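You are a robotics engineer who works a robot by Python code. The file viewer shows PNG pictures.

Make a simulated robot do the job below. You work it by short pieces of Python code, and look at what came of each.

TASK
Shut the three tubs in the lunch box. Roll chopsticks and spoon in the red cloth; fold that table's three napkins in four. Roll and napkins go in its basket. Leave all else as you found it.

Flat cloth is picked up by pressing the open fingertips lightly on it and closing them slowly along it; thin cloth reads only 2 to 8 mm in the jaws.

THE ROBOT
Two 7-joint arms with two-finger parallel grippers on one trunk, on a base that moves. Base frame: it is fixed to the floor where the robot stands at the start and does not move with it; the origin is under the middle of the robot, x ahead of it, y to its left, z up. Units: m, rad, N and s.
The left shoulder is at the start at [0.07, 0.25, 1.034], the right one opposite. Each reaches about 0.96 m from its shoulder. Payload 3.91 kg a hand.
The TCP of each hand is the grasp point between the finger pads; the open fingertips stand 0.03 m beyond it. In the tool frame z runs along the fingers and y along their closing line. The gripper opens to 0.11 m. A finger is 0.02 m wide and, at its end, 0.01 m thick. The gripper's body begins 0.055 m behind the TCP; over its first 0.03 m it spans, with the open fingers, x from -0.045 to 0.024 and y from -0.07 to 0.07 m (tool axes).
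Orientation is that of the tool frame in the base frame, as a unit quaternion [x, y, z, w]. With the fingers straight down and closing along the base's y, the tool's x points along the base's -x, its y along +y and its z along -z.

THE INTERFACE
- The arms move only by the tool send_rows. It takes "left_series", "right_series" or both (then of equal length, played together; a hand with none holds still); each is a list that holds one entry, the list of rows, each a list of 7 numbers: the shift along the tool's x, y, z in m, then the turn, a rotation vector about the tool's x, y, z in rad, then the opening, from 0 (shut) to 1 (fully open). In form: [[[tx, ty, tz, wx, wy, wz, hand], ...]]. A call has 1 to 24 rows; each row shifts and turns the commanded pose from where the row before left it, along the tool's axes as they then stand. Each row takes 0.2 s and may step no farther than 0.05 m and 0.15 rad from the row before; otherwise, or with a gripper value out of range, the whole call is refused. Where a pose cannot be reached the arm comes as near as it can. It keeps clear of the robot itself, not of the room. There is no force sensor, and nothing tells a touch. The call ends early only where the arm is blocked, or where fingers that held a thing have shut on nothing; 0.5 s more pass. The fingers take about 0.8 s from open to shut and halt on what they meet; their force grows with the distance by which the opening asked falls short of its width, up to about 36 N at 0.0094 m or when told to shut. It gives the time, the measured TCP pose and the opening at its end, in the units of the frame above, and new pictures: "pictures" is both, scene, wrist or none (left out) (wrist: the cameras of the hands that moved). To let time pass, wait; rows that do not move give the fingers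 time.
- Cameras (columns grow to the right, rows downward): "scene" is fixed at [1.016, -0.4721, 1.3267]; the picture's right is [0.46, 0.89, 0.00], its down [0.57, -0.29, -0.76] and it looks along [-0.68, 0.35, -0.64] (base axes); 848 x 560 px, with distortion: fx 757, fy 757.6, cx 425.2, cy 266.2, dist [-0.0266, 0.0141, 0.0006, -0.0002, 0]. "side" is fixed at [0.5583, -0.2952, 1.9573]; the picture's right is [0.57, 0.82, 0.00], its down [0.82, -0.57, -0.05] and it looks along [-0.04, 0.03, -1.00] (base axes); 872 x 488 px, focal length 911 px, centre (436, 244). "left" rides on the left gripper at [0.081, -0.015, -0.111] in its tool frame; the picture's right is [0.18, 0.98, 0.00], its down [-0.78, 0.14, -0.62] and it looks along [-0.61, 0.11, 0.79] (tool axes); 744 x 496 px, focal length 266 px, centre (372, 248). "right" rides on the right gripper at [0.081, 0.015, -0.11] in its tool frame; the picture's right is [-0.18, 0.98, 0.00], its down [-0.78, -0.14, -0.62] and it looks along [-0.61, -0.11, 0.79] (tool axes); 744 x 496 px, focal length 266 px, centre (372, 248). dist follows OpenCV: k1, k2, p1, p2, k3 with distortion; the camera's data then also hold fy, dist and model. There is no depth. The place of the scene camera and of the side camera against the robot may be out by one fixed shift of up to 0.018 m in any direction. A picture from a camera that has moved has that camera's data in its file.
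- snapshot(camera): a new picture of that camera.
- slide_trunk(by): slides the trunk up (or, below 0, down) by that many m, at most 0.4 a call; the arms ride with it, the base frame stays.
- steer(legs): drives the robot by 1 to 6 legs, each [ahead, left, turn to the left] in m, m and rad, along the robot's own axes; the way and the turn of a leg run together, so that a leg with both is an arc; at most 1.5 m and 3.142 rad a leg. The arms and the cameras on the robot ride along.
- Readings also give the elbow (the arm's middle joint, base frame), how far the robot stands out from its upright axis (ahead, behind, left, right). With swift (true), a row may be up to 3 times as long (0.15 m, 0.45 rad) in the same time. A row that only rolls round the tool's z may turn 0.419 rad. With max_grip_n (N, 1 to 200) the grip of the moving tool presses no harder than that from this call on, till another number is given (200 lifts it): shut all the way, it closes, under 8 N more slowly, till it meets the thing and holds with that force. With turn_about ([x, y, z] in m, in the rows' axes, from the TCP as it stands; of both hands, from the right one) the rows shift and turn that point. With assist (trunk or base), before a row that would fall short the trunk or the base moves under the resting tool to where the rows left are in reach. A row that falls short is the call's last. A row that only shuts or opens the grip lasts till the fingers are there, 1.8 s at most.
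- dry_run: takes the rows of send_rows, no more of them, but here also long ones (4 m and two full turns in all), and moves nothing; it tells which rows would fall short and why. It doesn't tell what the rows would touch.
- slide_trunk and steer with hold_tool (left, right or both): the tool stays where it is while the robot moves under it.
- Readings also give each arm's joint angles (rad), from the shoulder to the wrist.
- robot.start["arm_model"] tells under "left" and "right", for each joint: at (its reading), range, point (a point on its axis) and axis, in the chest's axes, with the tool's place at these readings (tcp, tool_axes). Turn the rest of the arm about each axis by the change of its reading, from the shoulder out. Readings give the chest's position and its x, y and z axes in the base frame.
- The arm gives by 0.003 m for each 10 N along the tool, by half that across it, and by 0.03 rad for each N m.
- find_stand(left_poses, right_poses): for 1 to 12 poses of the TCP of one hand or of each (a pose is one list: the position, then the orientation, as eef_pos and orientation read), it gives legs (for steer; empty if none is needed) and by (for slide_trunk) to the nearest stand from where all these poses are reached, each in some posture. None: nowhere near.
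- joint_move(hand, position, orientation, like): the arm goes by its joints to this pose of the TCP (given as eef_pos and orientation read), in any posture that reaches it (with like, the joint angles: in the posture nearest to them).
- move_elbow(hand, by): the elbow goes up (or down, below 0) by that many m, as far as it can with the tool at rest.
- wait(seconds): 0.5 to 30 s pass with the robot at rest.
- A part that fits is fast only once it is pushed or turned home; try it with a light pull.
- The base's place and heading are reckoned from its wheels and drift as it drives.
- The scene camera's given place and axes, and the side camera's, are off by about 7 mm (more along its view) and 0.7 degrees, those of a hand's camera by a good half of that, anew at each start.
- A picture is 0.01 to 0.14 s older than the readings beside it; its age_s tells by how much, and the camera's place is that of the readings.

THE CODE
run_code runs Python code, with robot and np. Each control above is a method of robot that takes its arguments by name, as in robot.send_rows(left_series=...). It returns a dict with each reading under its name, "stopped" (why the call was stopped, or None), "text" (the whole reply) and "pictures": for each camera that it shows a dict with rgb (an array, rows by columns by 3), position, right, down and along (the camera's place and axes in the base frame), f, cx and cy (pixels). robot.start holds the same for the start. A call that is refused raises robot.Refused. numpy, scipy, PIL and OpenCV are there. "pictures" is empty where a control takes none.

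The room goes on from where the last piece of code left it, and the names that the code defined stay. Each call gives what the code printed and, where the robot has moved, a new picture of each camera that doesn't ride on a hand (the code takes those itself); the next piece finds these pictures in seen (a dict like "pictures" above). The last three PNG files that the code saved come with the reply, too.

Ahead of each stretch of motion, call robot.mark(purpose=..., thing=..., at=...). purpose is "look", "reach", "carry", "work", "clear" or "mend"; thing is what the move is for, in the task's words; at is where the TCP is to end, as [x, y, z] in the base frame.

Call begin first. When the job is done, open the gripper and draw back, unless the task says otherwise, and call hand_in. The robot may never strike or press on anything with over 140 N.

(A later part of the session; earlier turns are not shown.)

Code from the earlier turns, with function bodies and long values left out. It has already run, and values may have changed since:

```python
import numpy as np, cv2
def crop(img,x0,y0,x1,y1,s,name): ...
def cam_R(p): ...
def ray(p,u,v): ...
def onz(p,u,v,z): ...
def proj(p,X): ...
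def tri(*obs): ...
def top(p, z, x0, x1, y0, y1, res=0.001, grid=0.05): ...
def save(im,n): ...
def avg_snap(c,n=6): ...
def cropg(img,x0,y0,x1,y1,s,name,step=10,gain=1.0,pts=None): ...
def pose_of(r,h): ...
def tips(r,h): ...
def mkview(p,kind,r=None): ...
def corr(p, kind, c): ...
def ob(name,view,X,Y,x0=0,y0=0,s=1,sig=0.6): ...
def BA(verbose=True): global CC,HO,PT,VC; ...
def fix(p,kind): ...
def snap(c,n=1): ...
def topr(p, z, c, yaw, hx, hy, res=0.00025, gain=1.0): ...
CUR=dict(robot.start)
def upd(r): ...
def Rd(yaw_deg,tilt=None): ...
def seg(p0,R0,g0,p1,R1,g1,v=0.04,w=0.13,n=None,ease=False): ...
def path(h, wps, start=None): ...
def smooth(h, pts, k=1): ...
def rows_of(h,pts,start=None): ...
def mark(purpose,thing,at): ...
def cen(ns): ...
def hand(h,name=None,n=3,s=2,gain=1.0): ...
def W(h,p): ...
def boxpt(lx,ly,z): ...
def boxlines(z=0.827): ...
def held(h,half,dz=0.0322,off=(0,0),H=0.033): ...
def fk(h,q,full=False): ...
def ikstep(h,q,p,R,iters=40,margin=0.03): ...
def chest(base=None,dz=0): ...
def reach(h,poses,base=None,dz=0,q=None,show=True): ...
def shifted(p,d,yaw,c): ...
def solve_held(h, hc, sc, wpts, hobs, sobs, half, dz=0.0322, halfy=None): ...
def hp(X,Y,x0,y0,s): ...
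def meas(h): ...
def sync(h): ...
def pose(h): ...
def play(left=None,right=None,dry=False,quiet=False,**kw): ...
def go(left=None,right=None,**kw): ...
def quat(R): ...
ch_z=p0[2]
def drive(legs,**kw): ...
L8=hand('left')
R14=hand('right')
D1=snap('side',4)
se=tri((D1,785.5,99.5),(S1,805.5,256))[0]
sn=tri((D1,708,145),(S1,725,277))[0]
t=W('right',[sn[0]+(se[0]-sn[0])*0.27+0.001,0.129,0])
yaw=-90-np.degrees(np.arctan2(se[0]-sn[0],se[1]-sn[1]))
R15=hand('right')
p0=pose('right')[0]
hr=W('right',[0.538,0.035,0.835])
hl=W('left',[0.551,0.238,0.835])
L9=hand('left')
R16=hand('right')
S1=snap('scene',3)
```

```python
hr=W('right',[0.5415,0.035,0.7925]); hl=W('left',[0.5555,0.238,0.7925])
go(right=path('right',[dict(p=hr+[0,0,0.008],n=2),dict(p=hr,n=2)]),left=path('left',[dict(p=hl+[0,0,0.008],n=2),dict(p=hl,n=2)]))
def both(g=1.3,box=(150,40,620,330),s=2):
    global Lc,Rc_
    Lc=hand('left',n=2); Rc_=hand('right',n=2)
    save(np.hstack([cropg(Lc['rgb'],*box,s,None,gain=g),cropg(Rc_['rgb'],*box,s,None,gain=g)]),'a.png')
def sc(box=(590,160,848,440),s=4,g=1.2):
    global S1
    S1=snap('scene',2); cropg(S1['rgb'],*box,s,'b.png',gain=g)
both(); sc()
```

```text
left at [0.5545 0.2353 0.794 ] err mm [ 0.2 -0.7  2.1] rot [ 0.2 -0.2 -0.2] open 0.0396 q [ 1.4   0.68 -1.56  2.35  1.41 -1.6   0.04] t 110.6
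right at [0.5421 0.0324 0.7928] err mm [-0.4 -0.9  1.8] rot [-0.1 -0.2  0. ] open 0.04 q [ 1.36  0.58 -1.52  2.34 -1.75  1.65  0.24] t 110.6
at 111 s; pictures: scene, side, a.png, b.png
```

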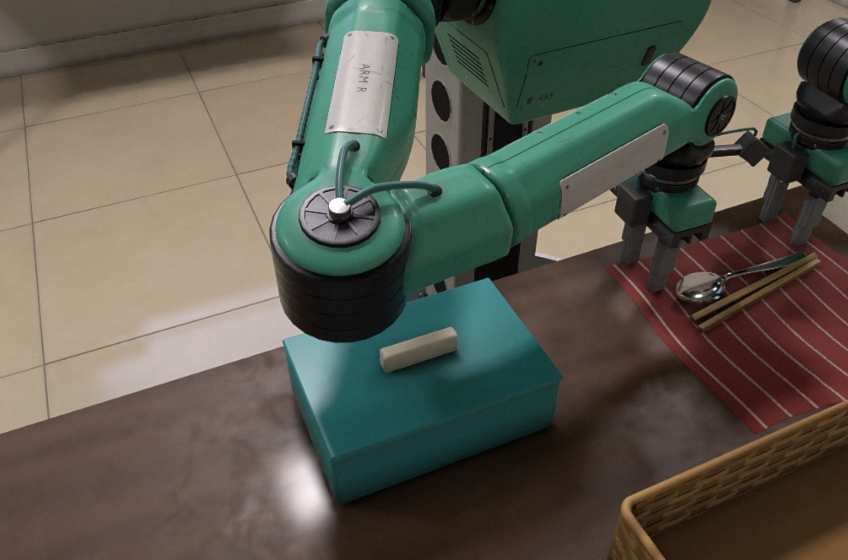

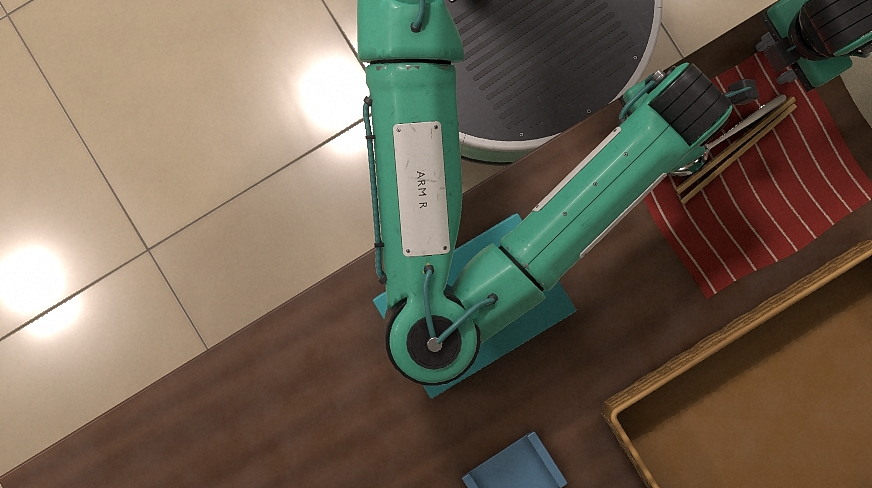

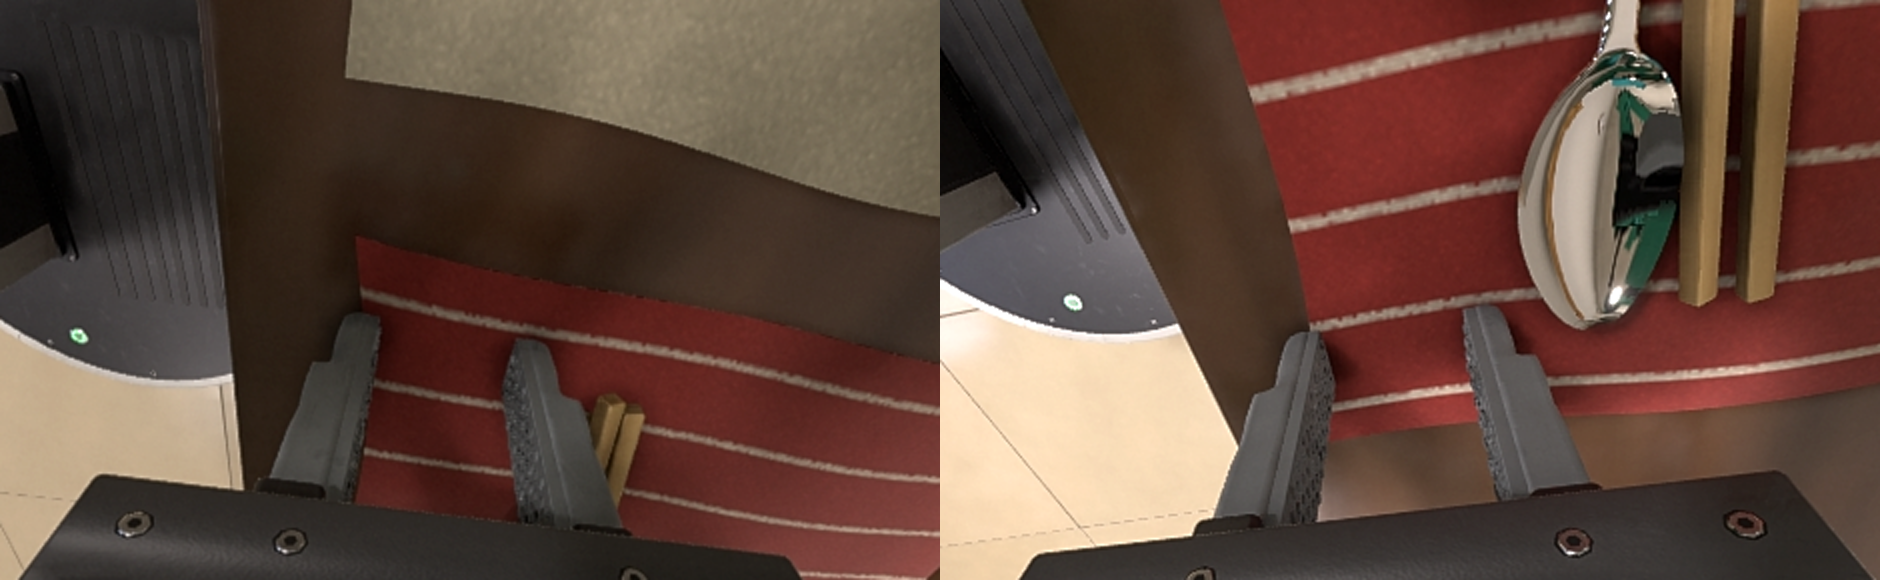

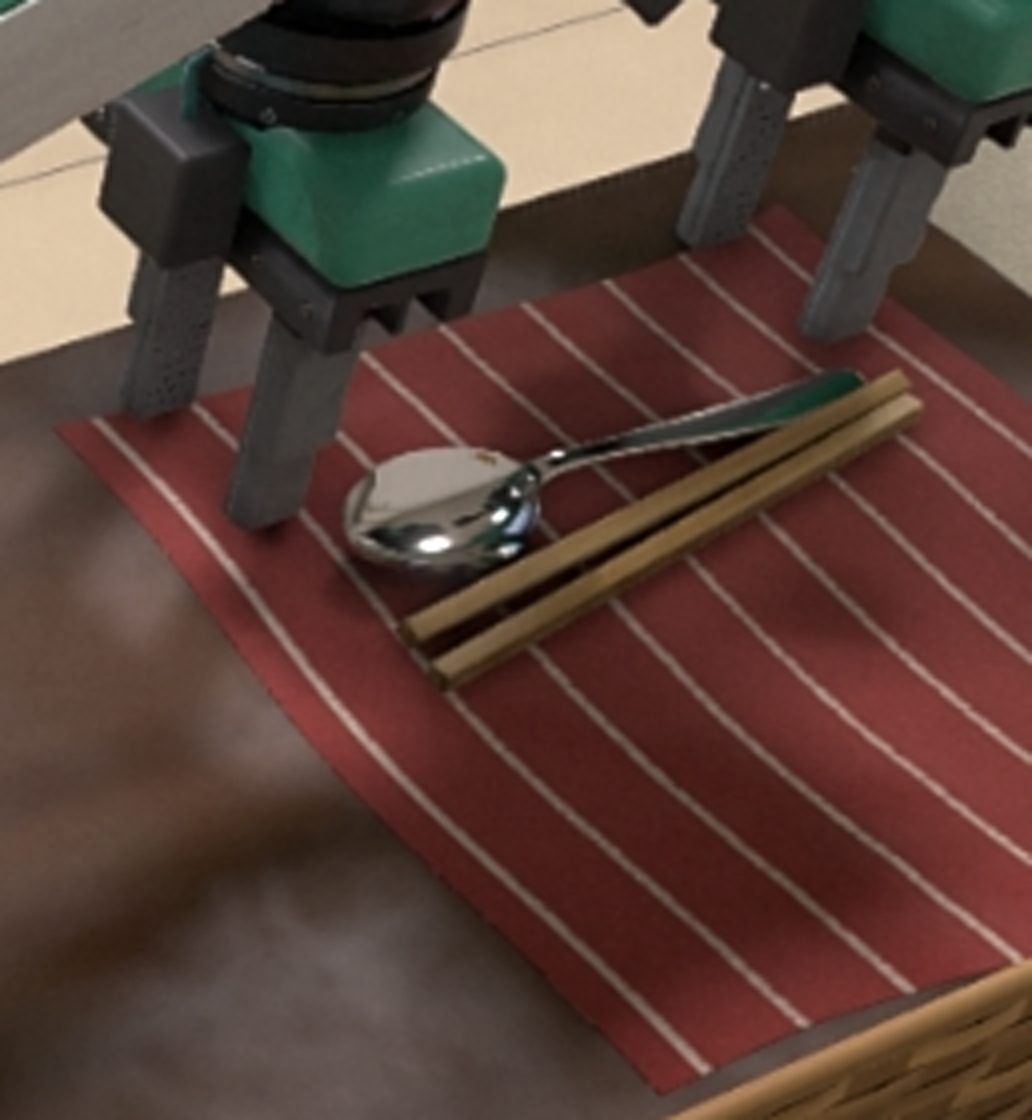

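```python
pr=pose('right')[0]; pl=pose('left')[0]
def adj(h,p): return path(h,[dict(p=p+[0,0,0.005],n=1),dict(p=p+[-0.0065,0,0.005],g=0.027,n=2),dict(p=p+[-0.0065,0,0],n=2)])
go(right=adj('right',pr),left=adj('left',pl))
def closing(h,g0,n=6):
    p,R=pose(h); return [(p+[0,0,0.00002*(i+1)],R,g0*(1-(i+1)/n)) for i in range(n)]
go(right=closing('right',0.027,4),left=closing('left',0.027,4),max_grip_n=22)
both(); sc()
```

```text
left at [0.5475 0.2352 0.794 ] err mm [-0.3 -0.8  2.1] rot [ 0.2 -0.3 -0.1] open 0.0268 q [ 1.4   0.68 -1.56  2.37  1.41 -1.6   0.06] t 112.0
right at [0.5363 0.0328 0.7927] err mm [ 0.3 -0.5  1.7] rot [-0.1 -0.2  0. ] open 0.0252 q [ 1.36  0.58 -1.52  2.35 -1.75  1.65  0.26] t 112.0
left at [0.5479 0.2353 0.794 ] err mm [ 0.1 -0.7  2. ] rot [-0.1 -0.1  0.1] open 0.0016 q [ 1.4   0.68 -1.55  2.37  1.41 -1.6   0.06] t 119.2
right at [0.5358 0.0322 0.793 ] err mm [-0.2 -1.1  1.9] rot [ 0.2 -0.3  0.1] open 0.0052 q [ 1.35  0.58 -1.52  2.36 -1.76  1.65  0.26] t 119.2
at 119 s; pictures: scene, side, a.png, b.png
```

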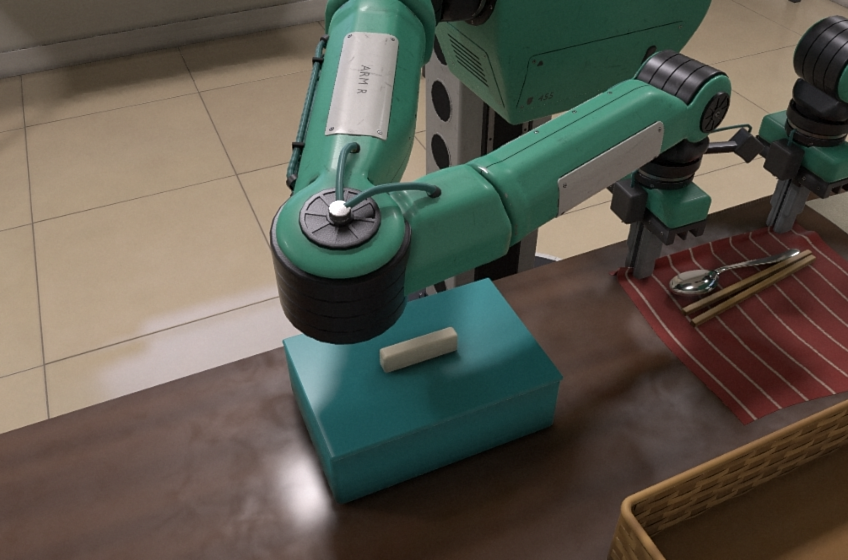

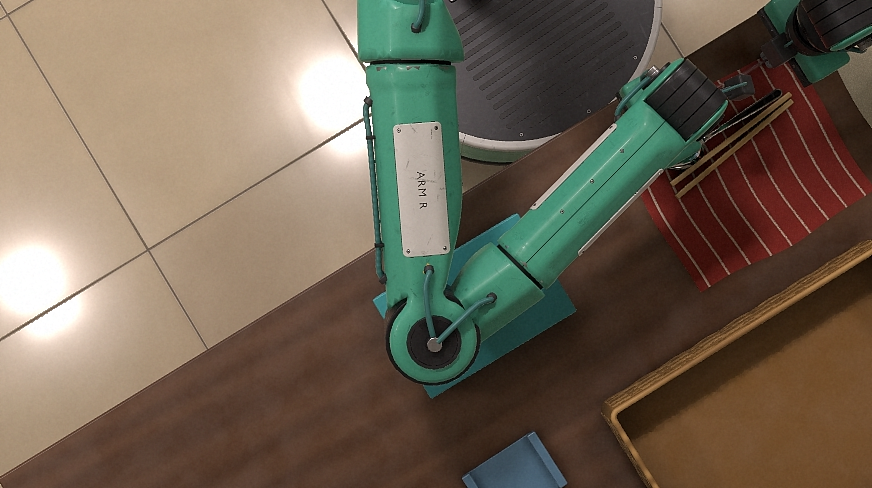

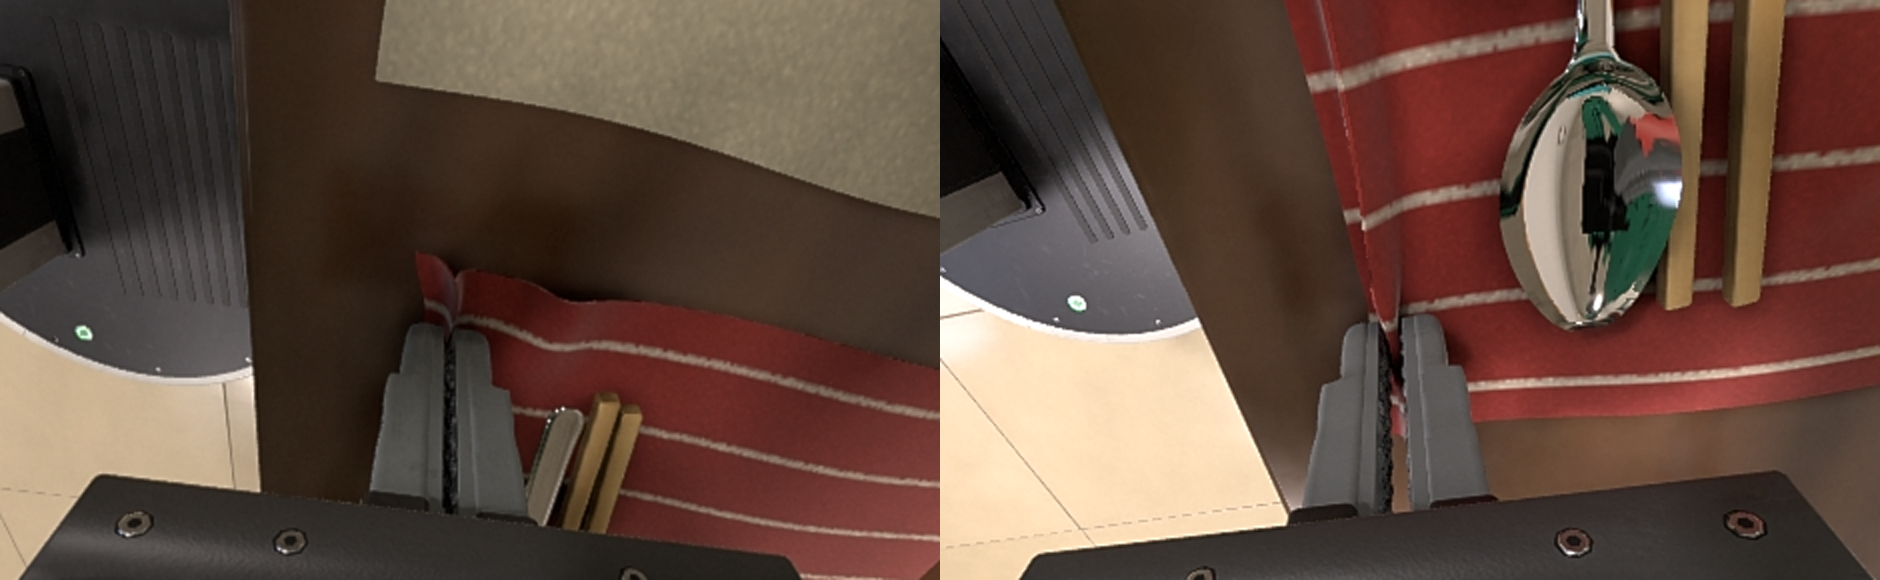

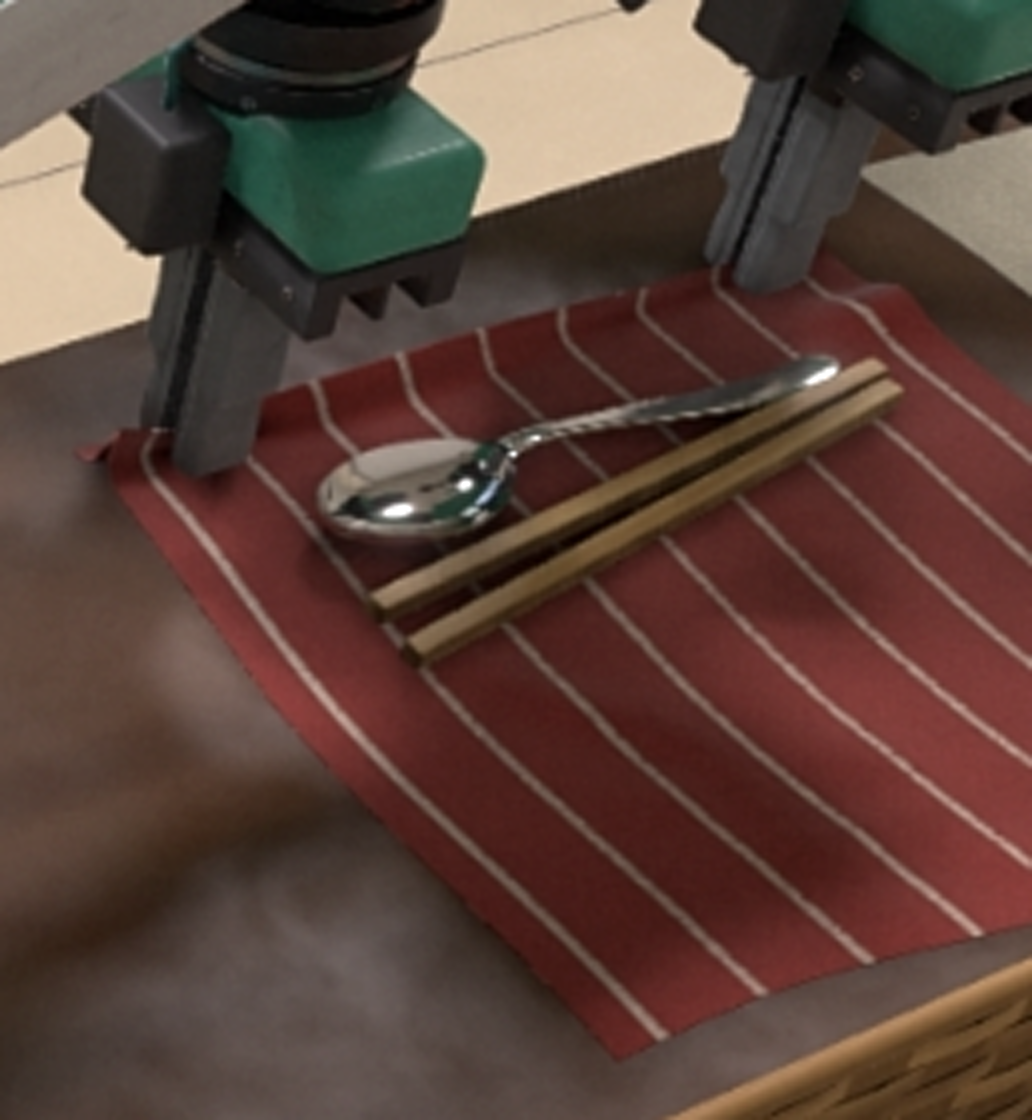

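```python
mark('work','red cloth',[0.64,0.13,0.81])
PR0=pose('right')[0]+[0,0,0.002]; PL0=pose('left')[0]+[0,0,0.002]
TY=np.radians(-3.5); ex=np.array([np.cos(TY),np.sin(TY),0]); ey=np.array([-np.sin(TY),np.cos(TY),0]); ez=np.array([0,0,1.])
def arc(h,p0,lst): return [(p0+ex*a+ez*b,pose(h)[1],0.0) for a,b in lst]
lst=[(0.001,0.007),(0.005,0.016),(0.012,0.025),(0.021,0.032),(0.032,0.037),(0.044,0.040),(0.056,0.040),(0.068,0.038)]
go(right=arc('right',PR0,lst),left=arc('left',PL0,lst))
both(); sc()
```

```text
left at [0.6155 0.2311 0.8322] err mm [-0.2 -0.7  0.2] rot [ 0.3 -0.2  0.1] open 0.0016 q [ 1.48  0.66 -1.5   2.18  1.52 -1.63 -0.1 ] t 121.9
right at [0.6041 0.0287 0.83  ] err mm [ 0.3 -0.5 -1.1] rot [ 0.1 -0.2  0.1] open 0.0052 q [ 1.42  0.6  -1.44  2.19 -1.65  1.68  0.08] t 121.9
at 122 s; pictures: scene, side, a.png, b.png
```

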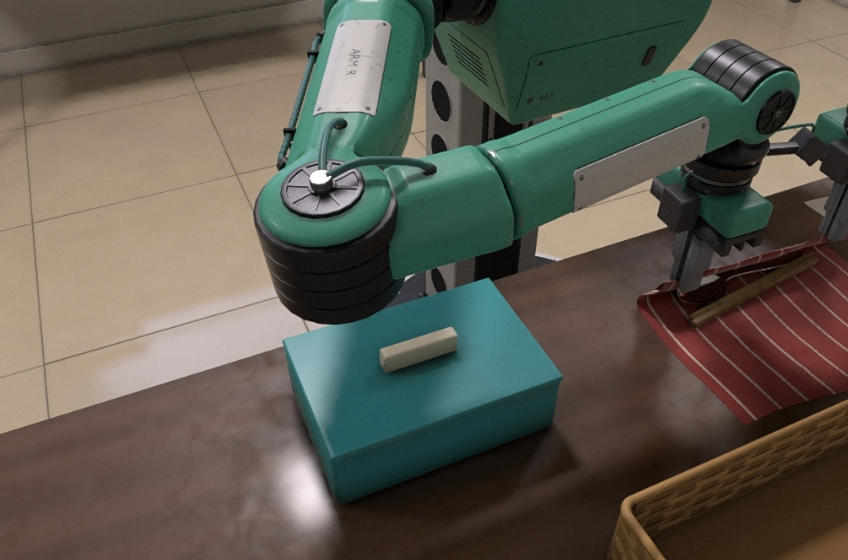

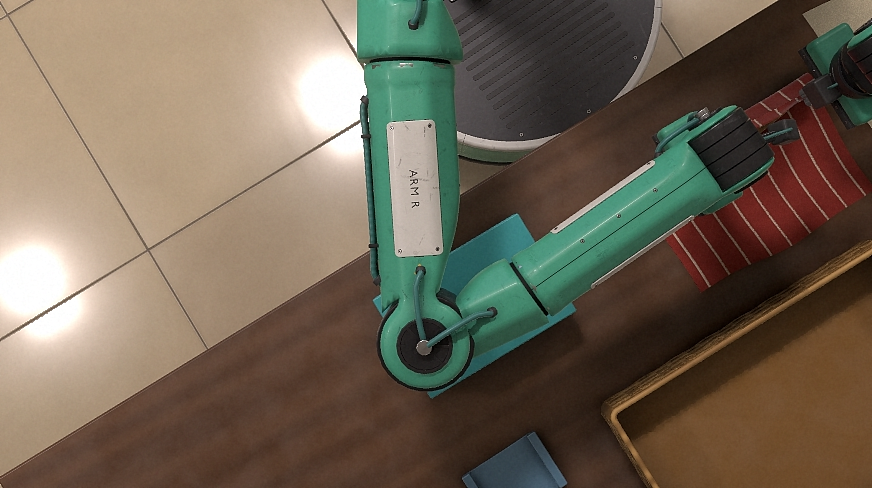

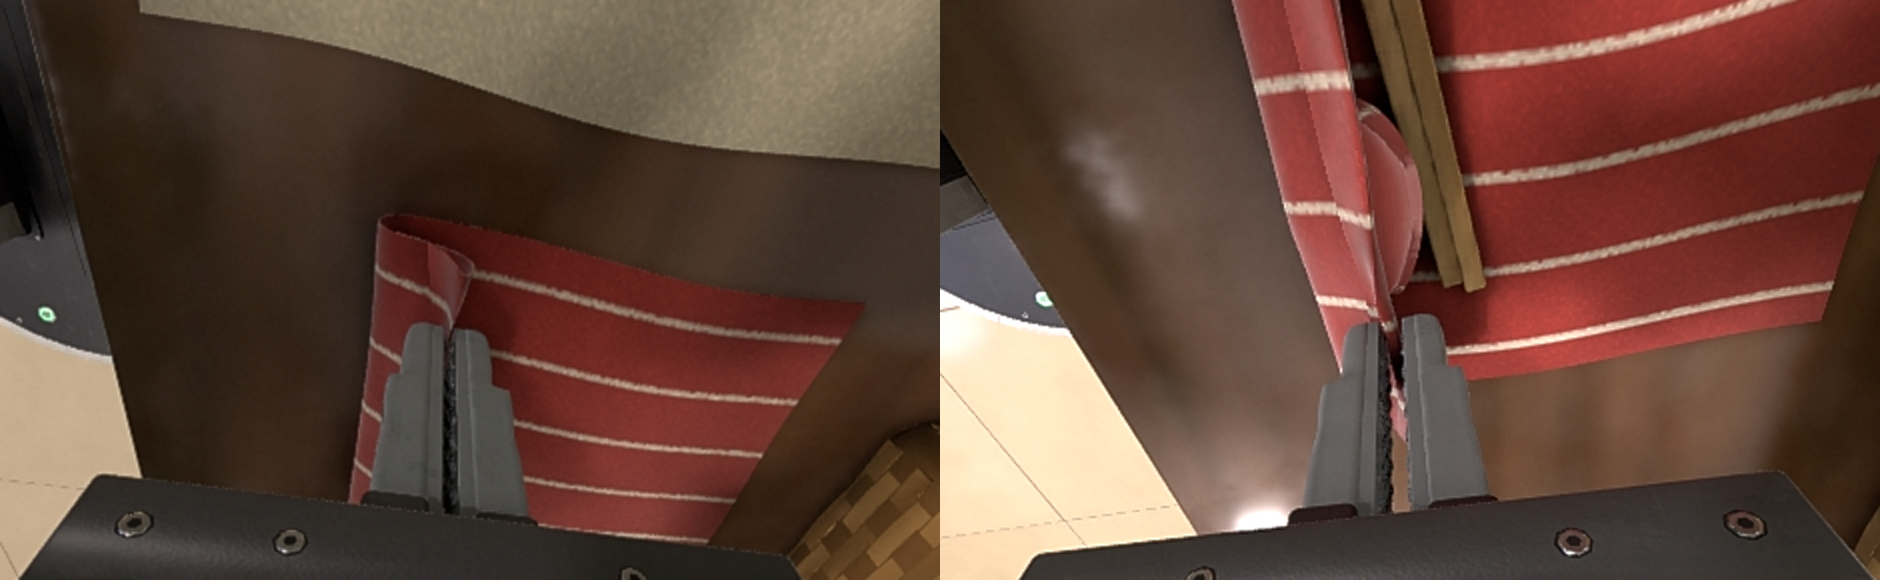

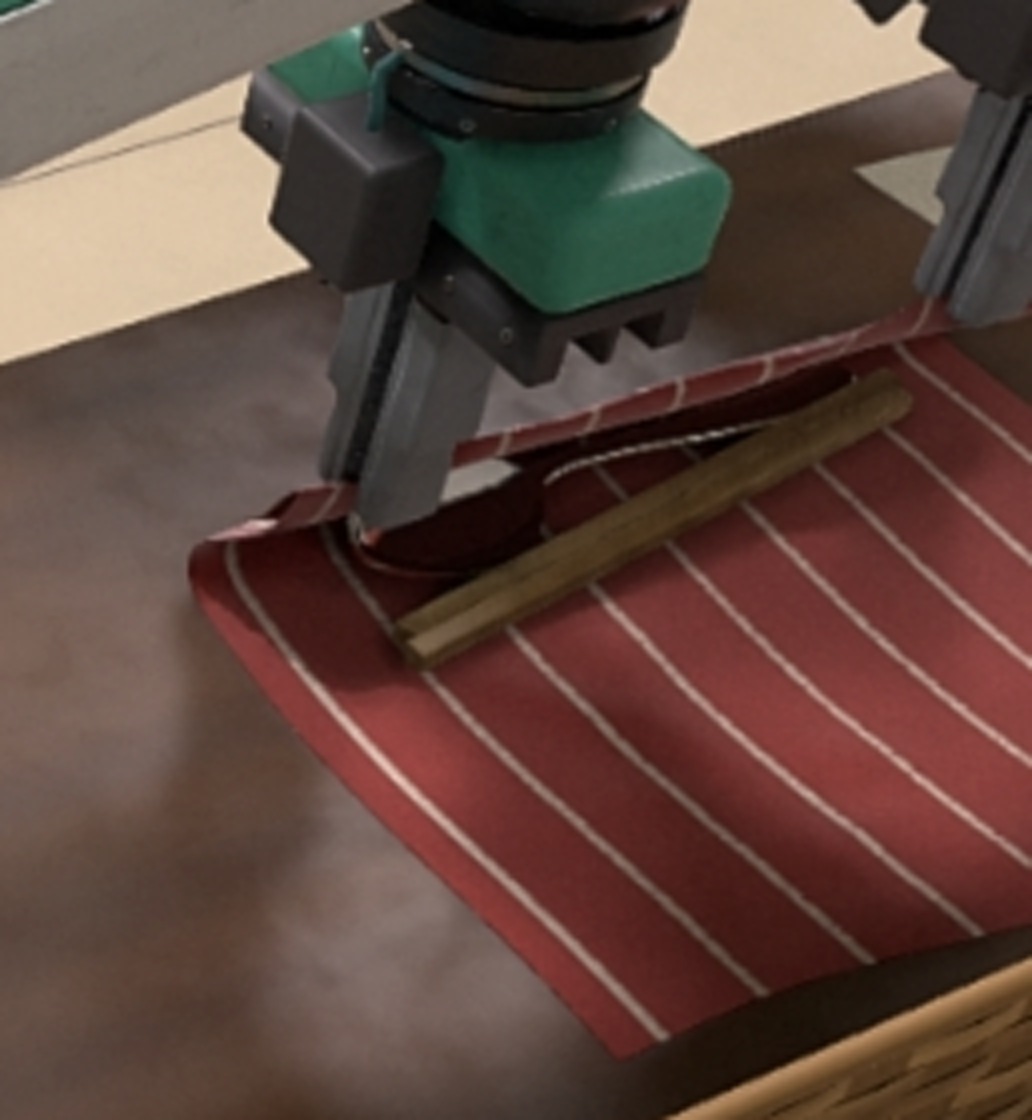

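```python
lr=[(0.080,0.035),(0.091,0.031),(0.101,0.026),(0.109,0.020),(0.114,0.014)]
ll=[(0.078,0.035),(0.087,0.031),(0.094,0.026),(0.100,0.020),(0.104,0.014)]
go(right=arc('right',PR0,lr),left=arc('left',PL0,ll))
both(box=(150,0,620,330)); sc()
```

```text
left at [0.6515 0.2289 0.8073] err mm [-0.1 -0.7 -0.7] rot [ 0.3 -0.   0. ] open 0.0016 q [ 1.44  0.64 -1.52  2.08  1.47 -1.6  -0.19] t 123.3
right at [0.6495 0.0262 0.8064] err mm [-0.3 -0.2 -0.7] rot [ 0.1 -0.2  0.1] open 0.0052 q [ 1.39  0.59 -1.46  2.06 -1.7   1.64 -0.05] t 123.3
at 123 s; pictures: scene, side, a.png, b.png
```

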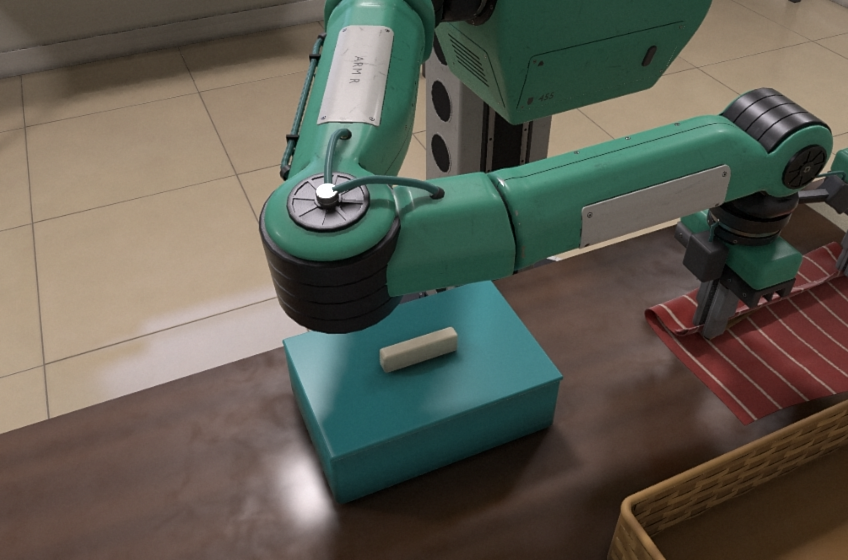

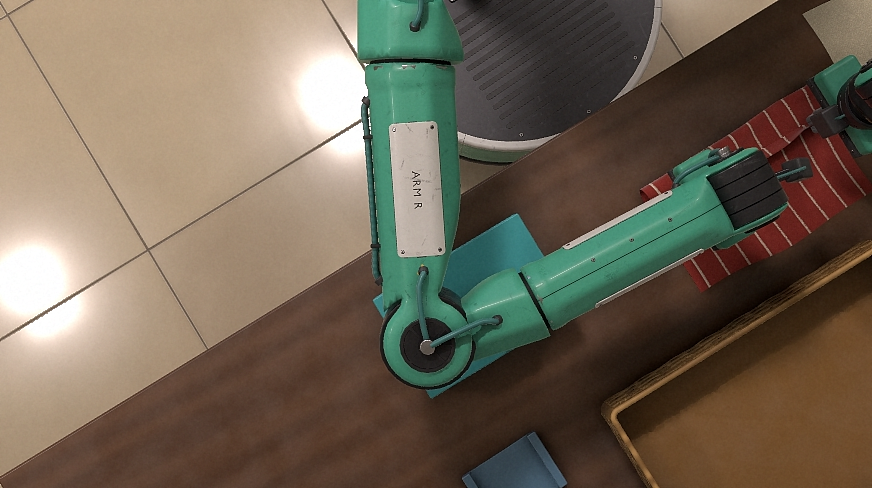

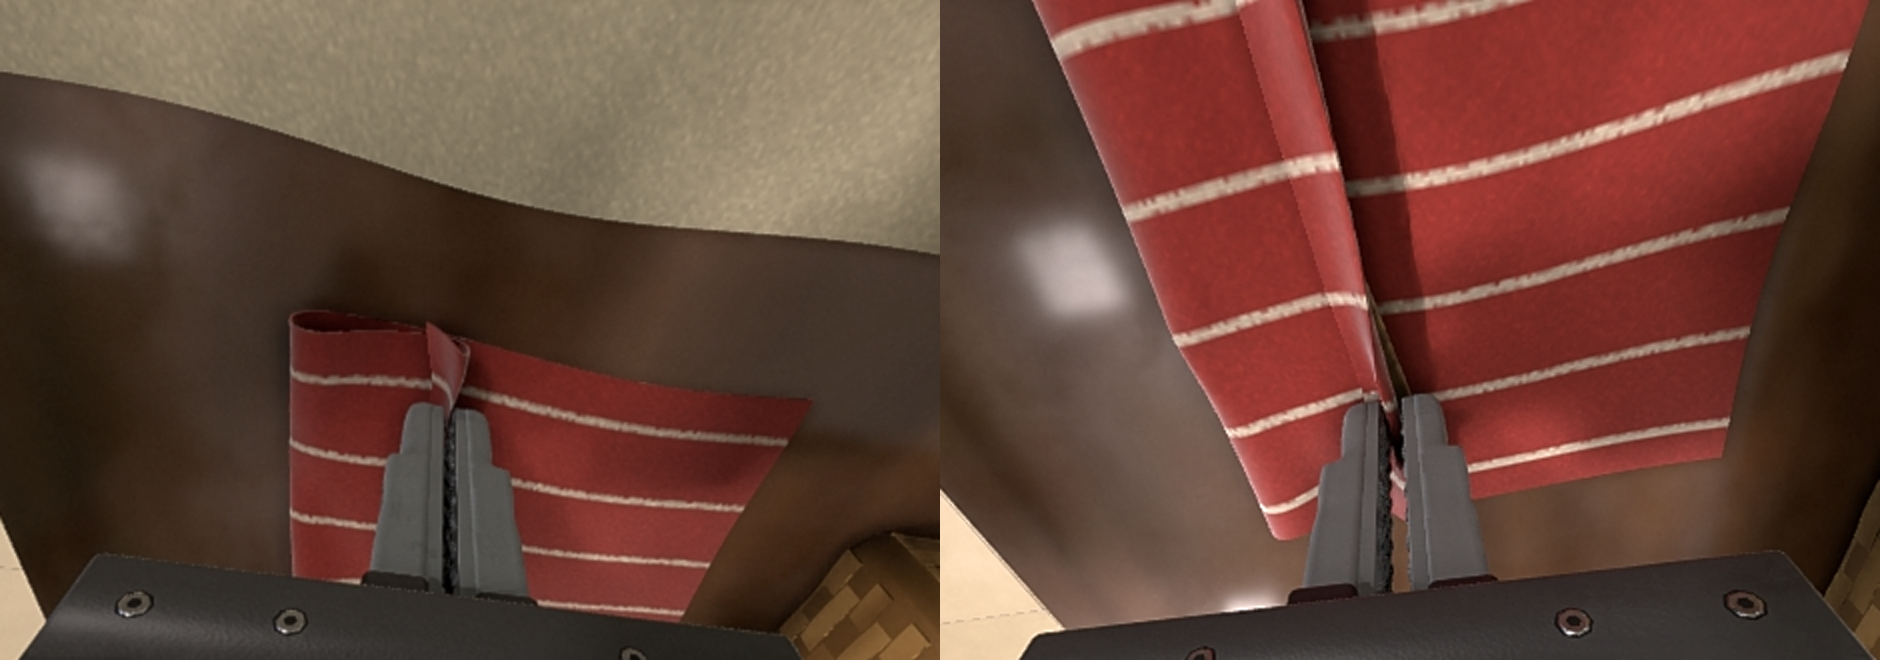

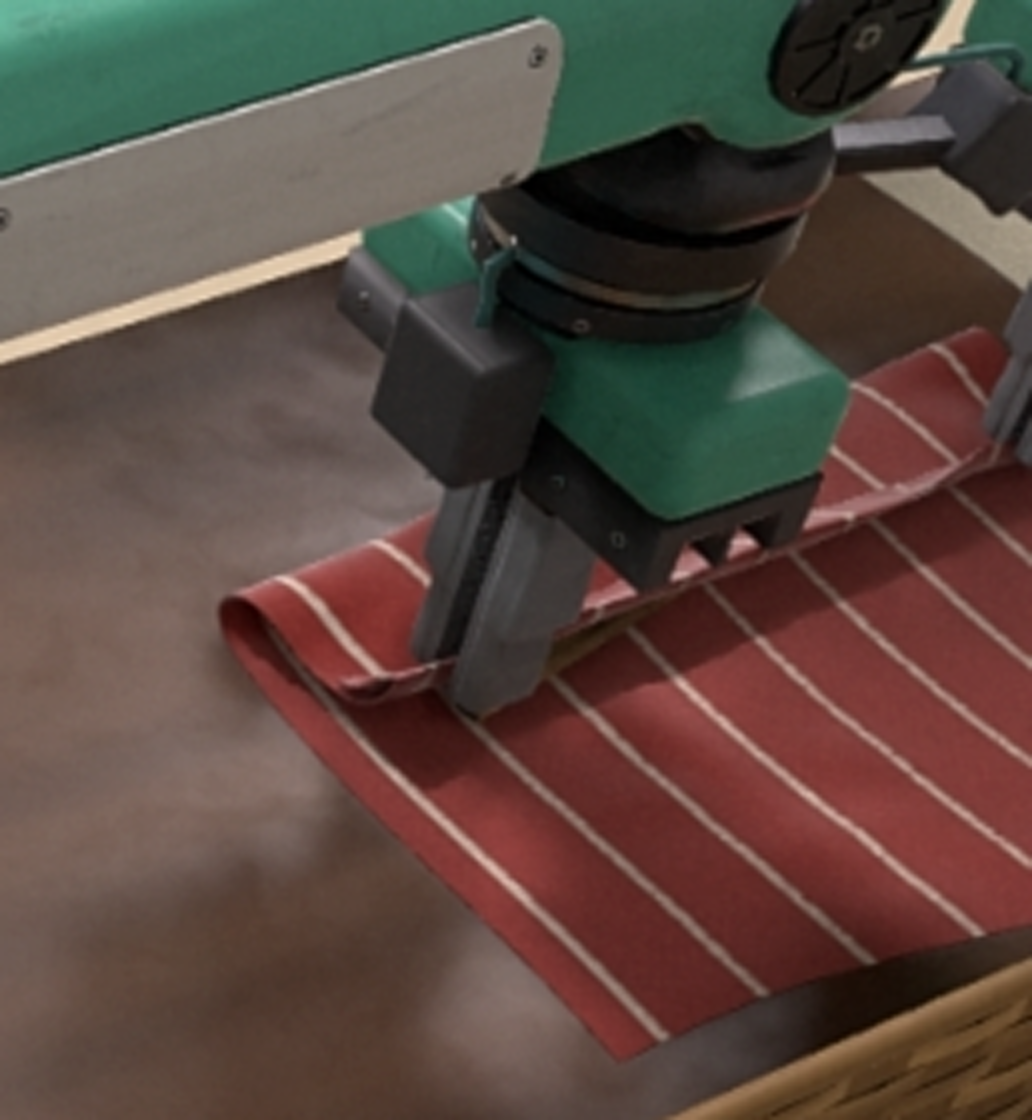

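```python
lr=[(0.124,0.015),(0.134,0.015),(0.143,0.014)]
ll=[(0.109,0.014),(0.114,0.014),(0.119,0.013)]
go(right=arc('right',PR0,lr),left=arc('left',PL0,ll))
both(box=(150,0,620,330)); sc()
save(np.hstack([top(Lc,0.772,0.55,0.80,0.1,0.33,0.0003,0.02),top(Rc_,0.772,0.55,0.80,-0.08,0.15,0.0003,0.02)]),'c.png')
```

```text
left at [0.6666 0.2279 0.8069] err mm [ 0.  -0.8 -0.1] rot [ 0.3 -0.2  0. ] open 0.0016 q [ 1.45  0.63 -1.52  2.03  1.47 -1.6  -0.22] t 124.3
right at [0.6792 0.0247 0.8062] err mm [ 0.5  0.1 -0.9] rot [ 0.1 -0.2  0.1] open 0.0052 q [ 1.41  0.58 -1.47  1.98 -1.7   1.63 -0.12] t 124.3
at 124 s; pictures: scene, side, a.png, b.png, c.png
```

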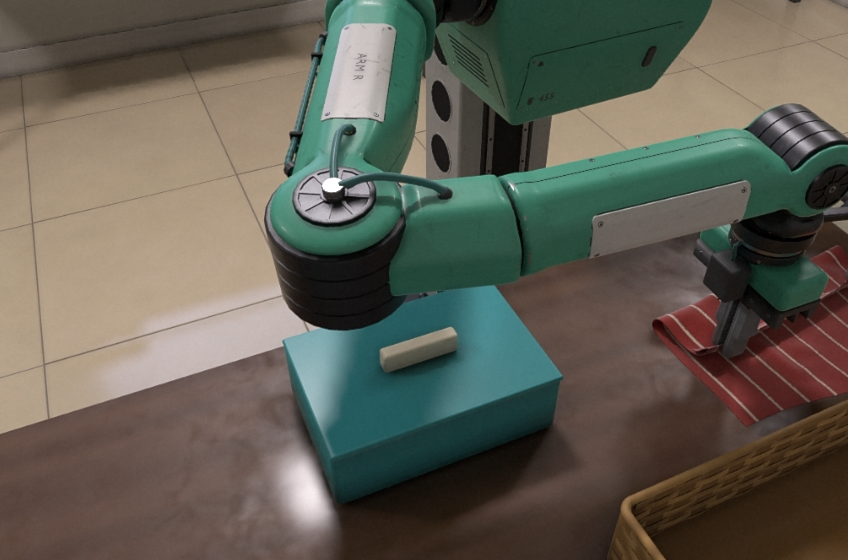

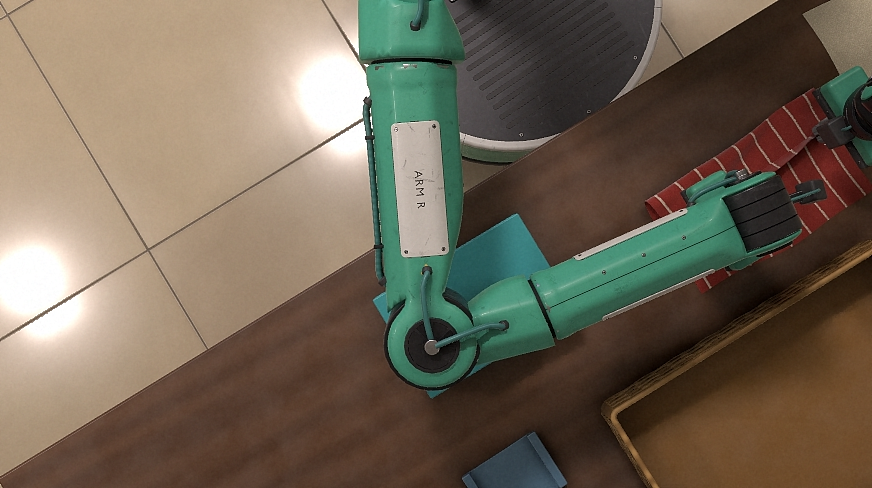

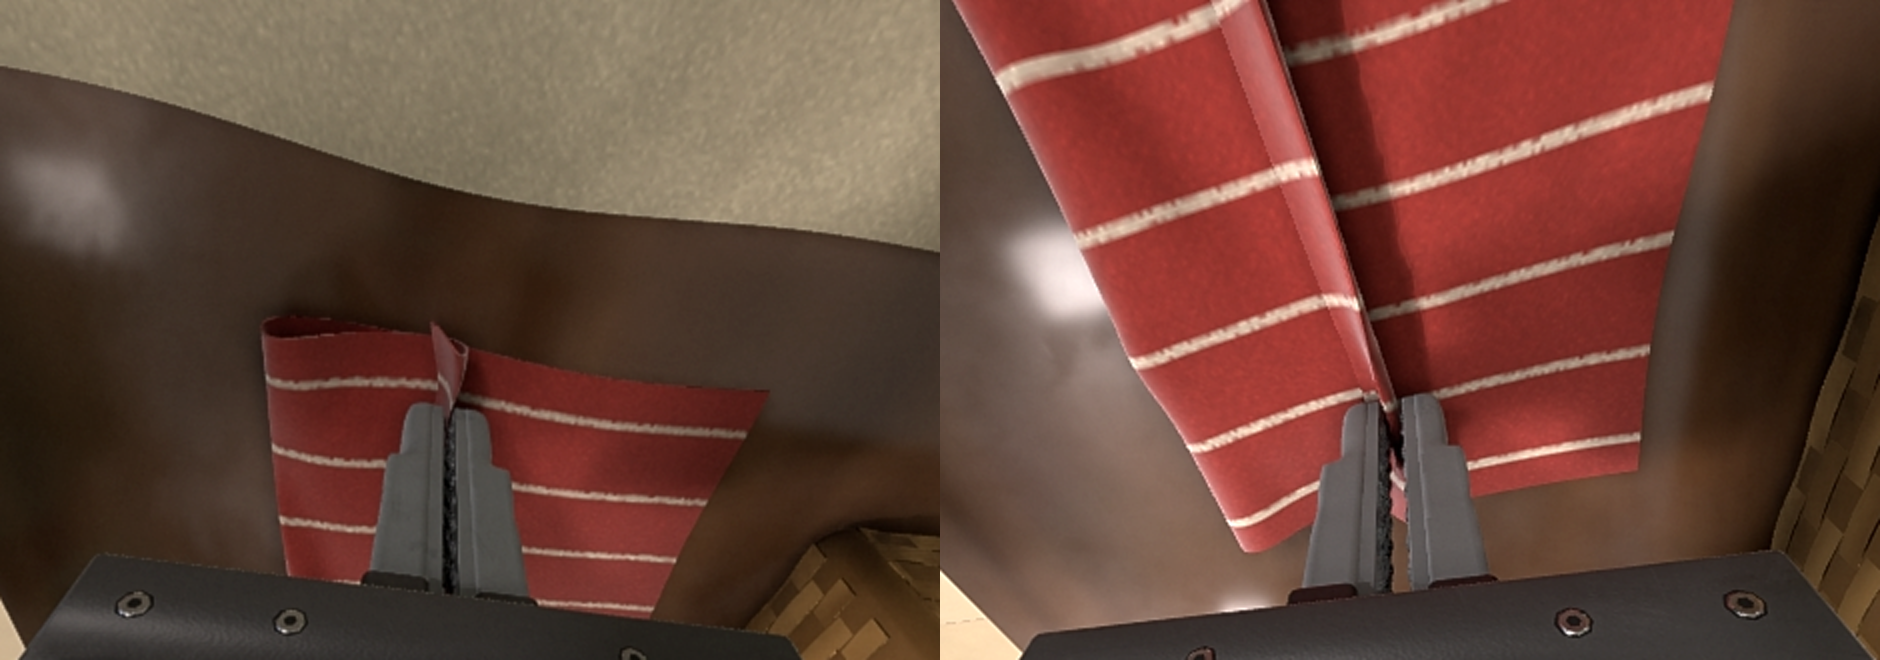

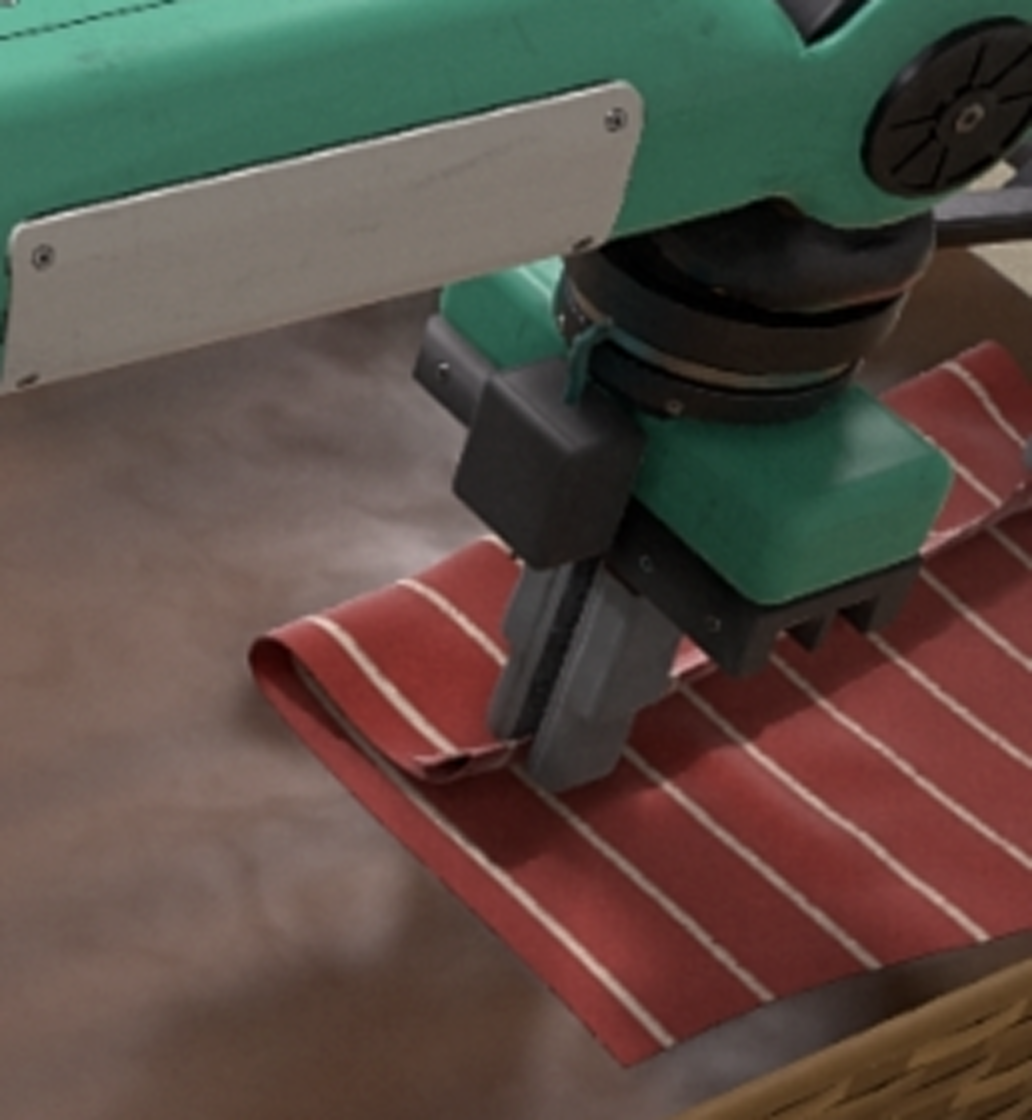

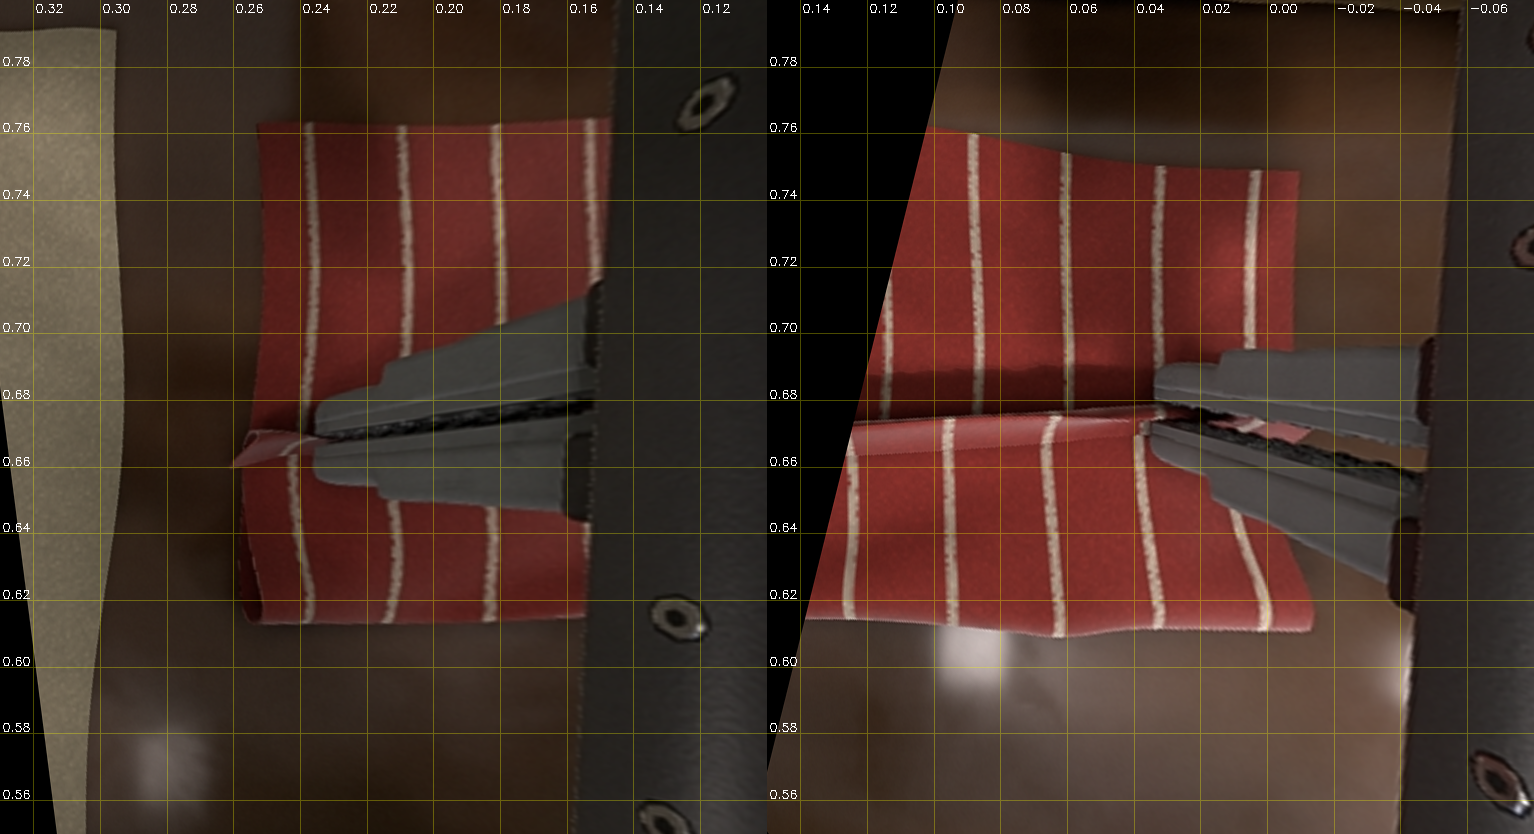

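```python
lr=[(0.146,0.009),(0.146,0.004),(0.142,0.0025),(0.135,0.0025),(0.128,0.0025),(0.121,0.0025),(0.114,0.0025)]
ll=[(0.121,0.009),(0.121,0.004),(0.119,0.0025),(0.115,0.0025),(0.111,0.0025),(0.107,0.0025),(0.103,0.0025)]
go(right=arc('right',PR0,lr),left=arc('left',PL0,ll))
both(box=(150,0,620,330)); sc()
save(np.hstack([top(Lc,0.772,0.55,0.80,0.1,0.33,0.0003,0.02),top(Rc_,0.772,0.55,0.80,-0.08,0.15,0.0003,0.02)]),'c.png')
```

```text
left at [0.6505 0.2283 0.7971] err mm [-0.1 -1.4  0.6] rot [ 0.3 -0.2  0.1] open 0.0016 q [ 1.43  0.64 -1.52  2.08  1.44 -1.6  -0.19] t 126.1
right at [0.6512 0.0261 0.7991] err mm [ 1.4 -0.3  3.5] rot [ 0.2 -0.4 -0.1] open 0.0048 q [ 1.39  0.6  -1.48  2.06 -1.72  1.62 -0.05] t 126.1
at 126 s; pictures: scene, side, a.png, b.png, c.png
```

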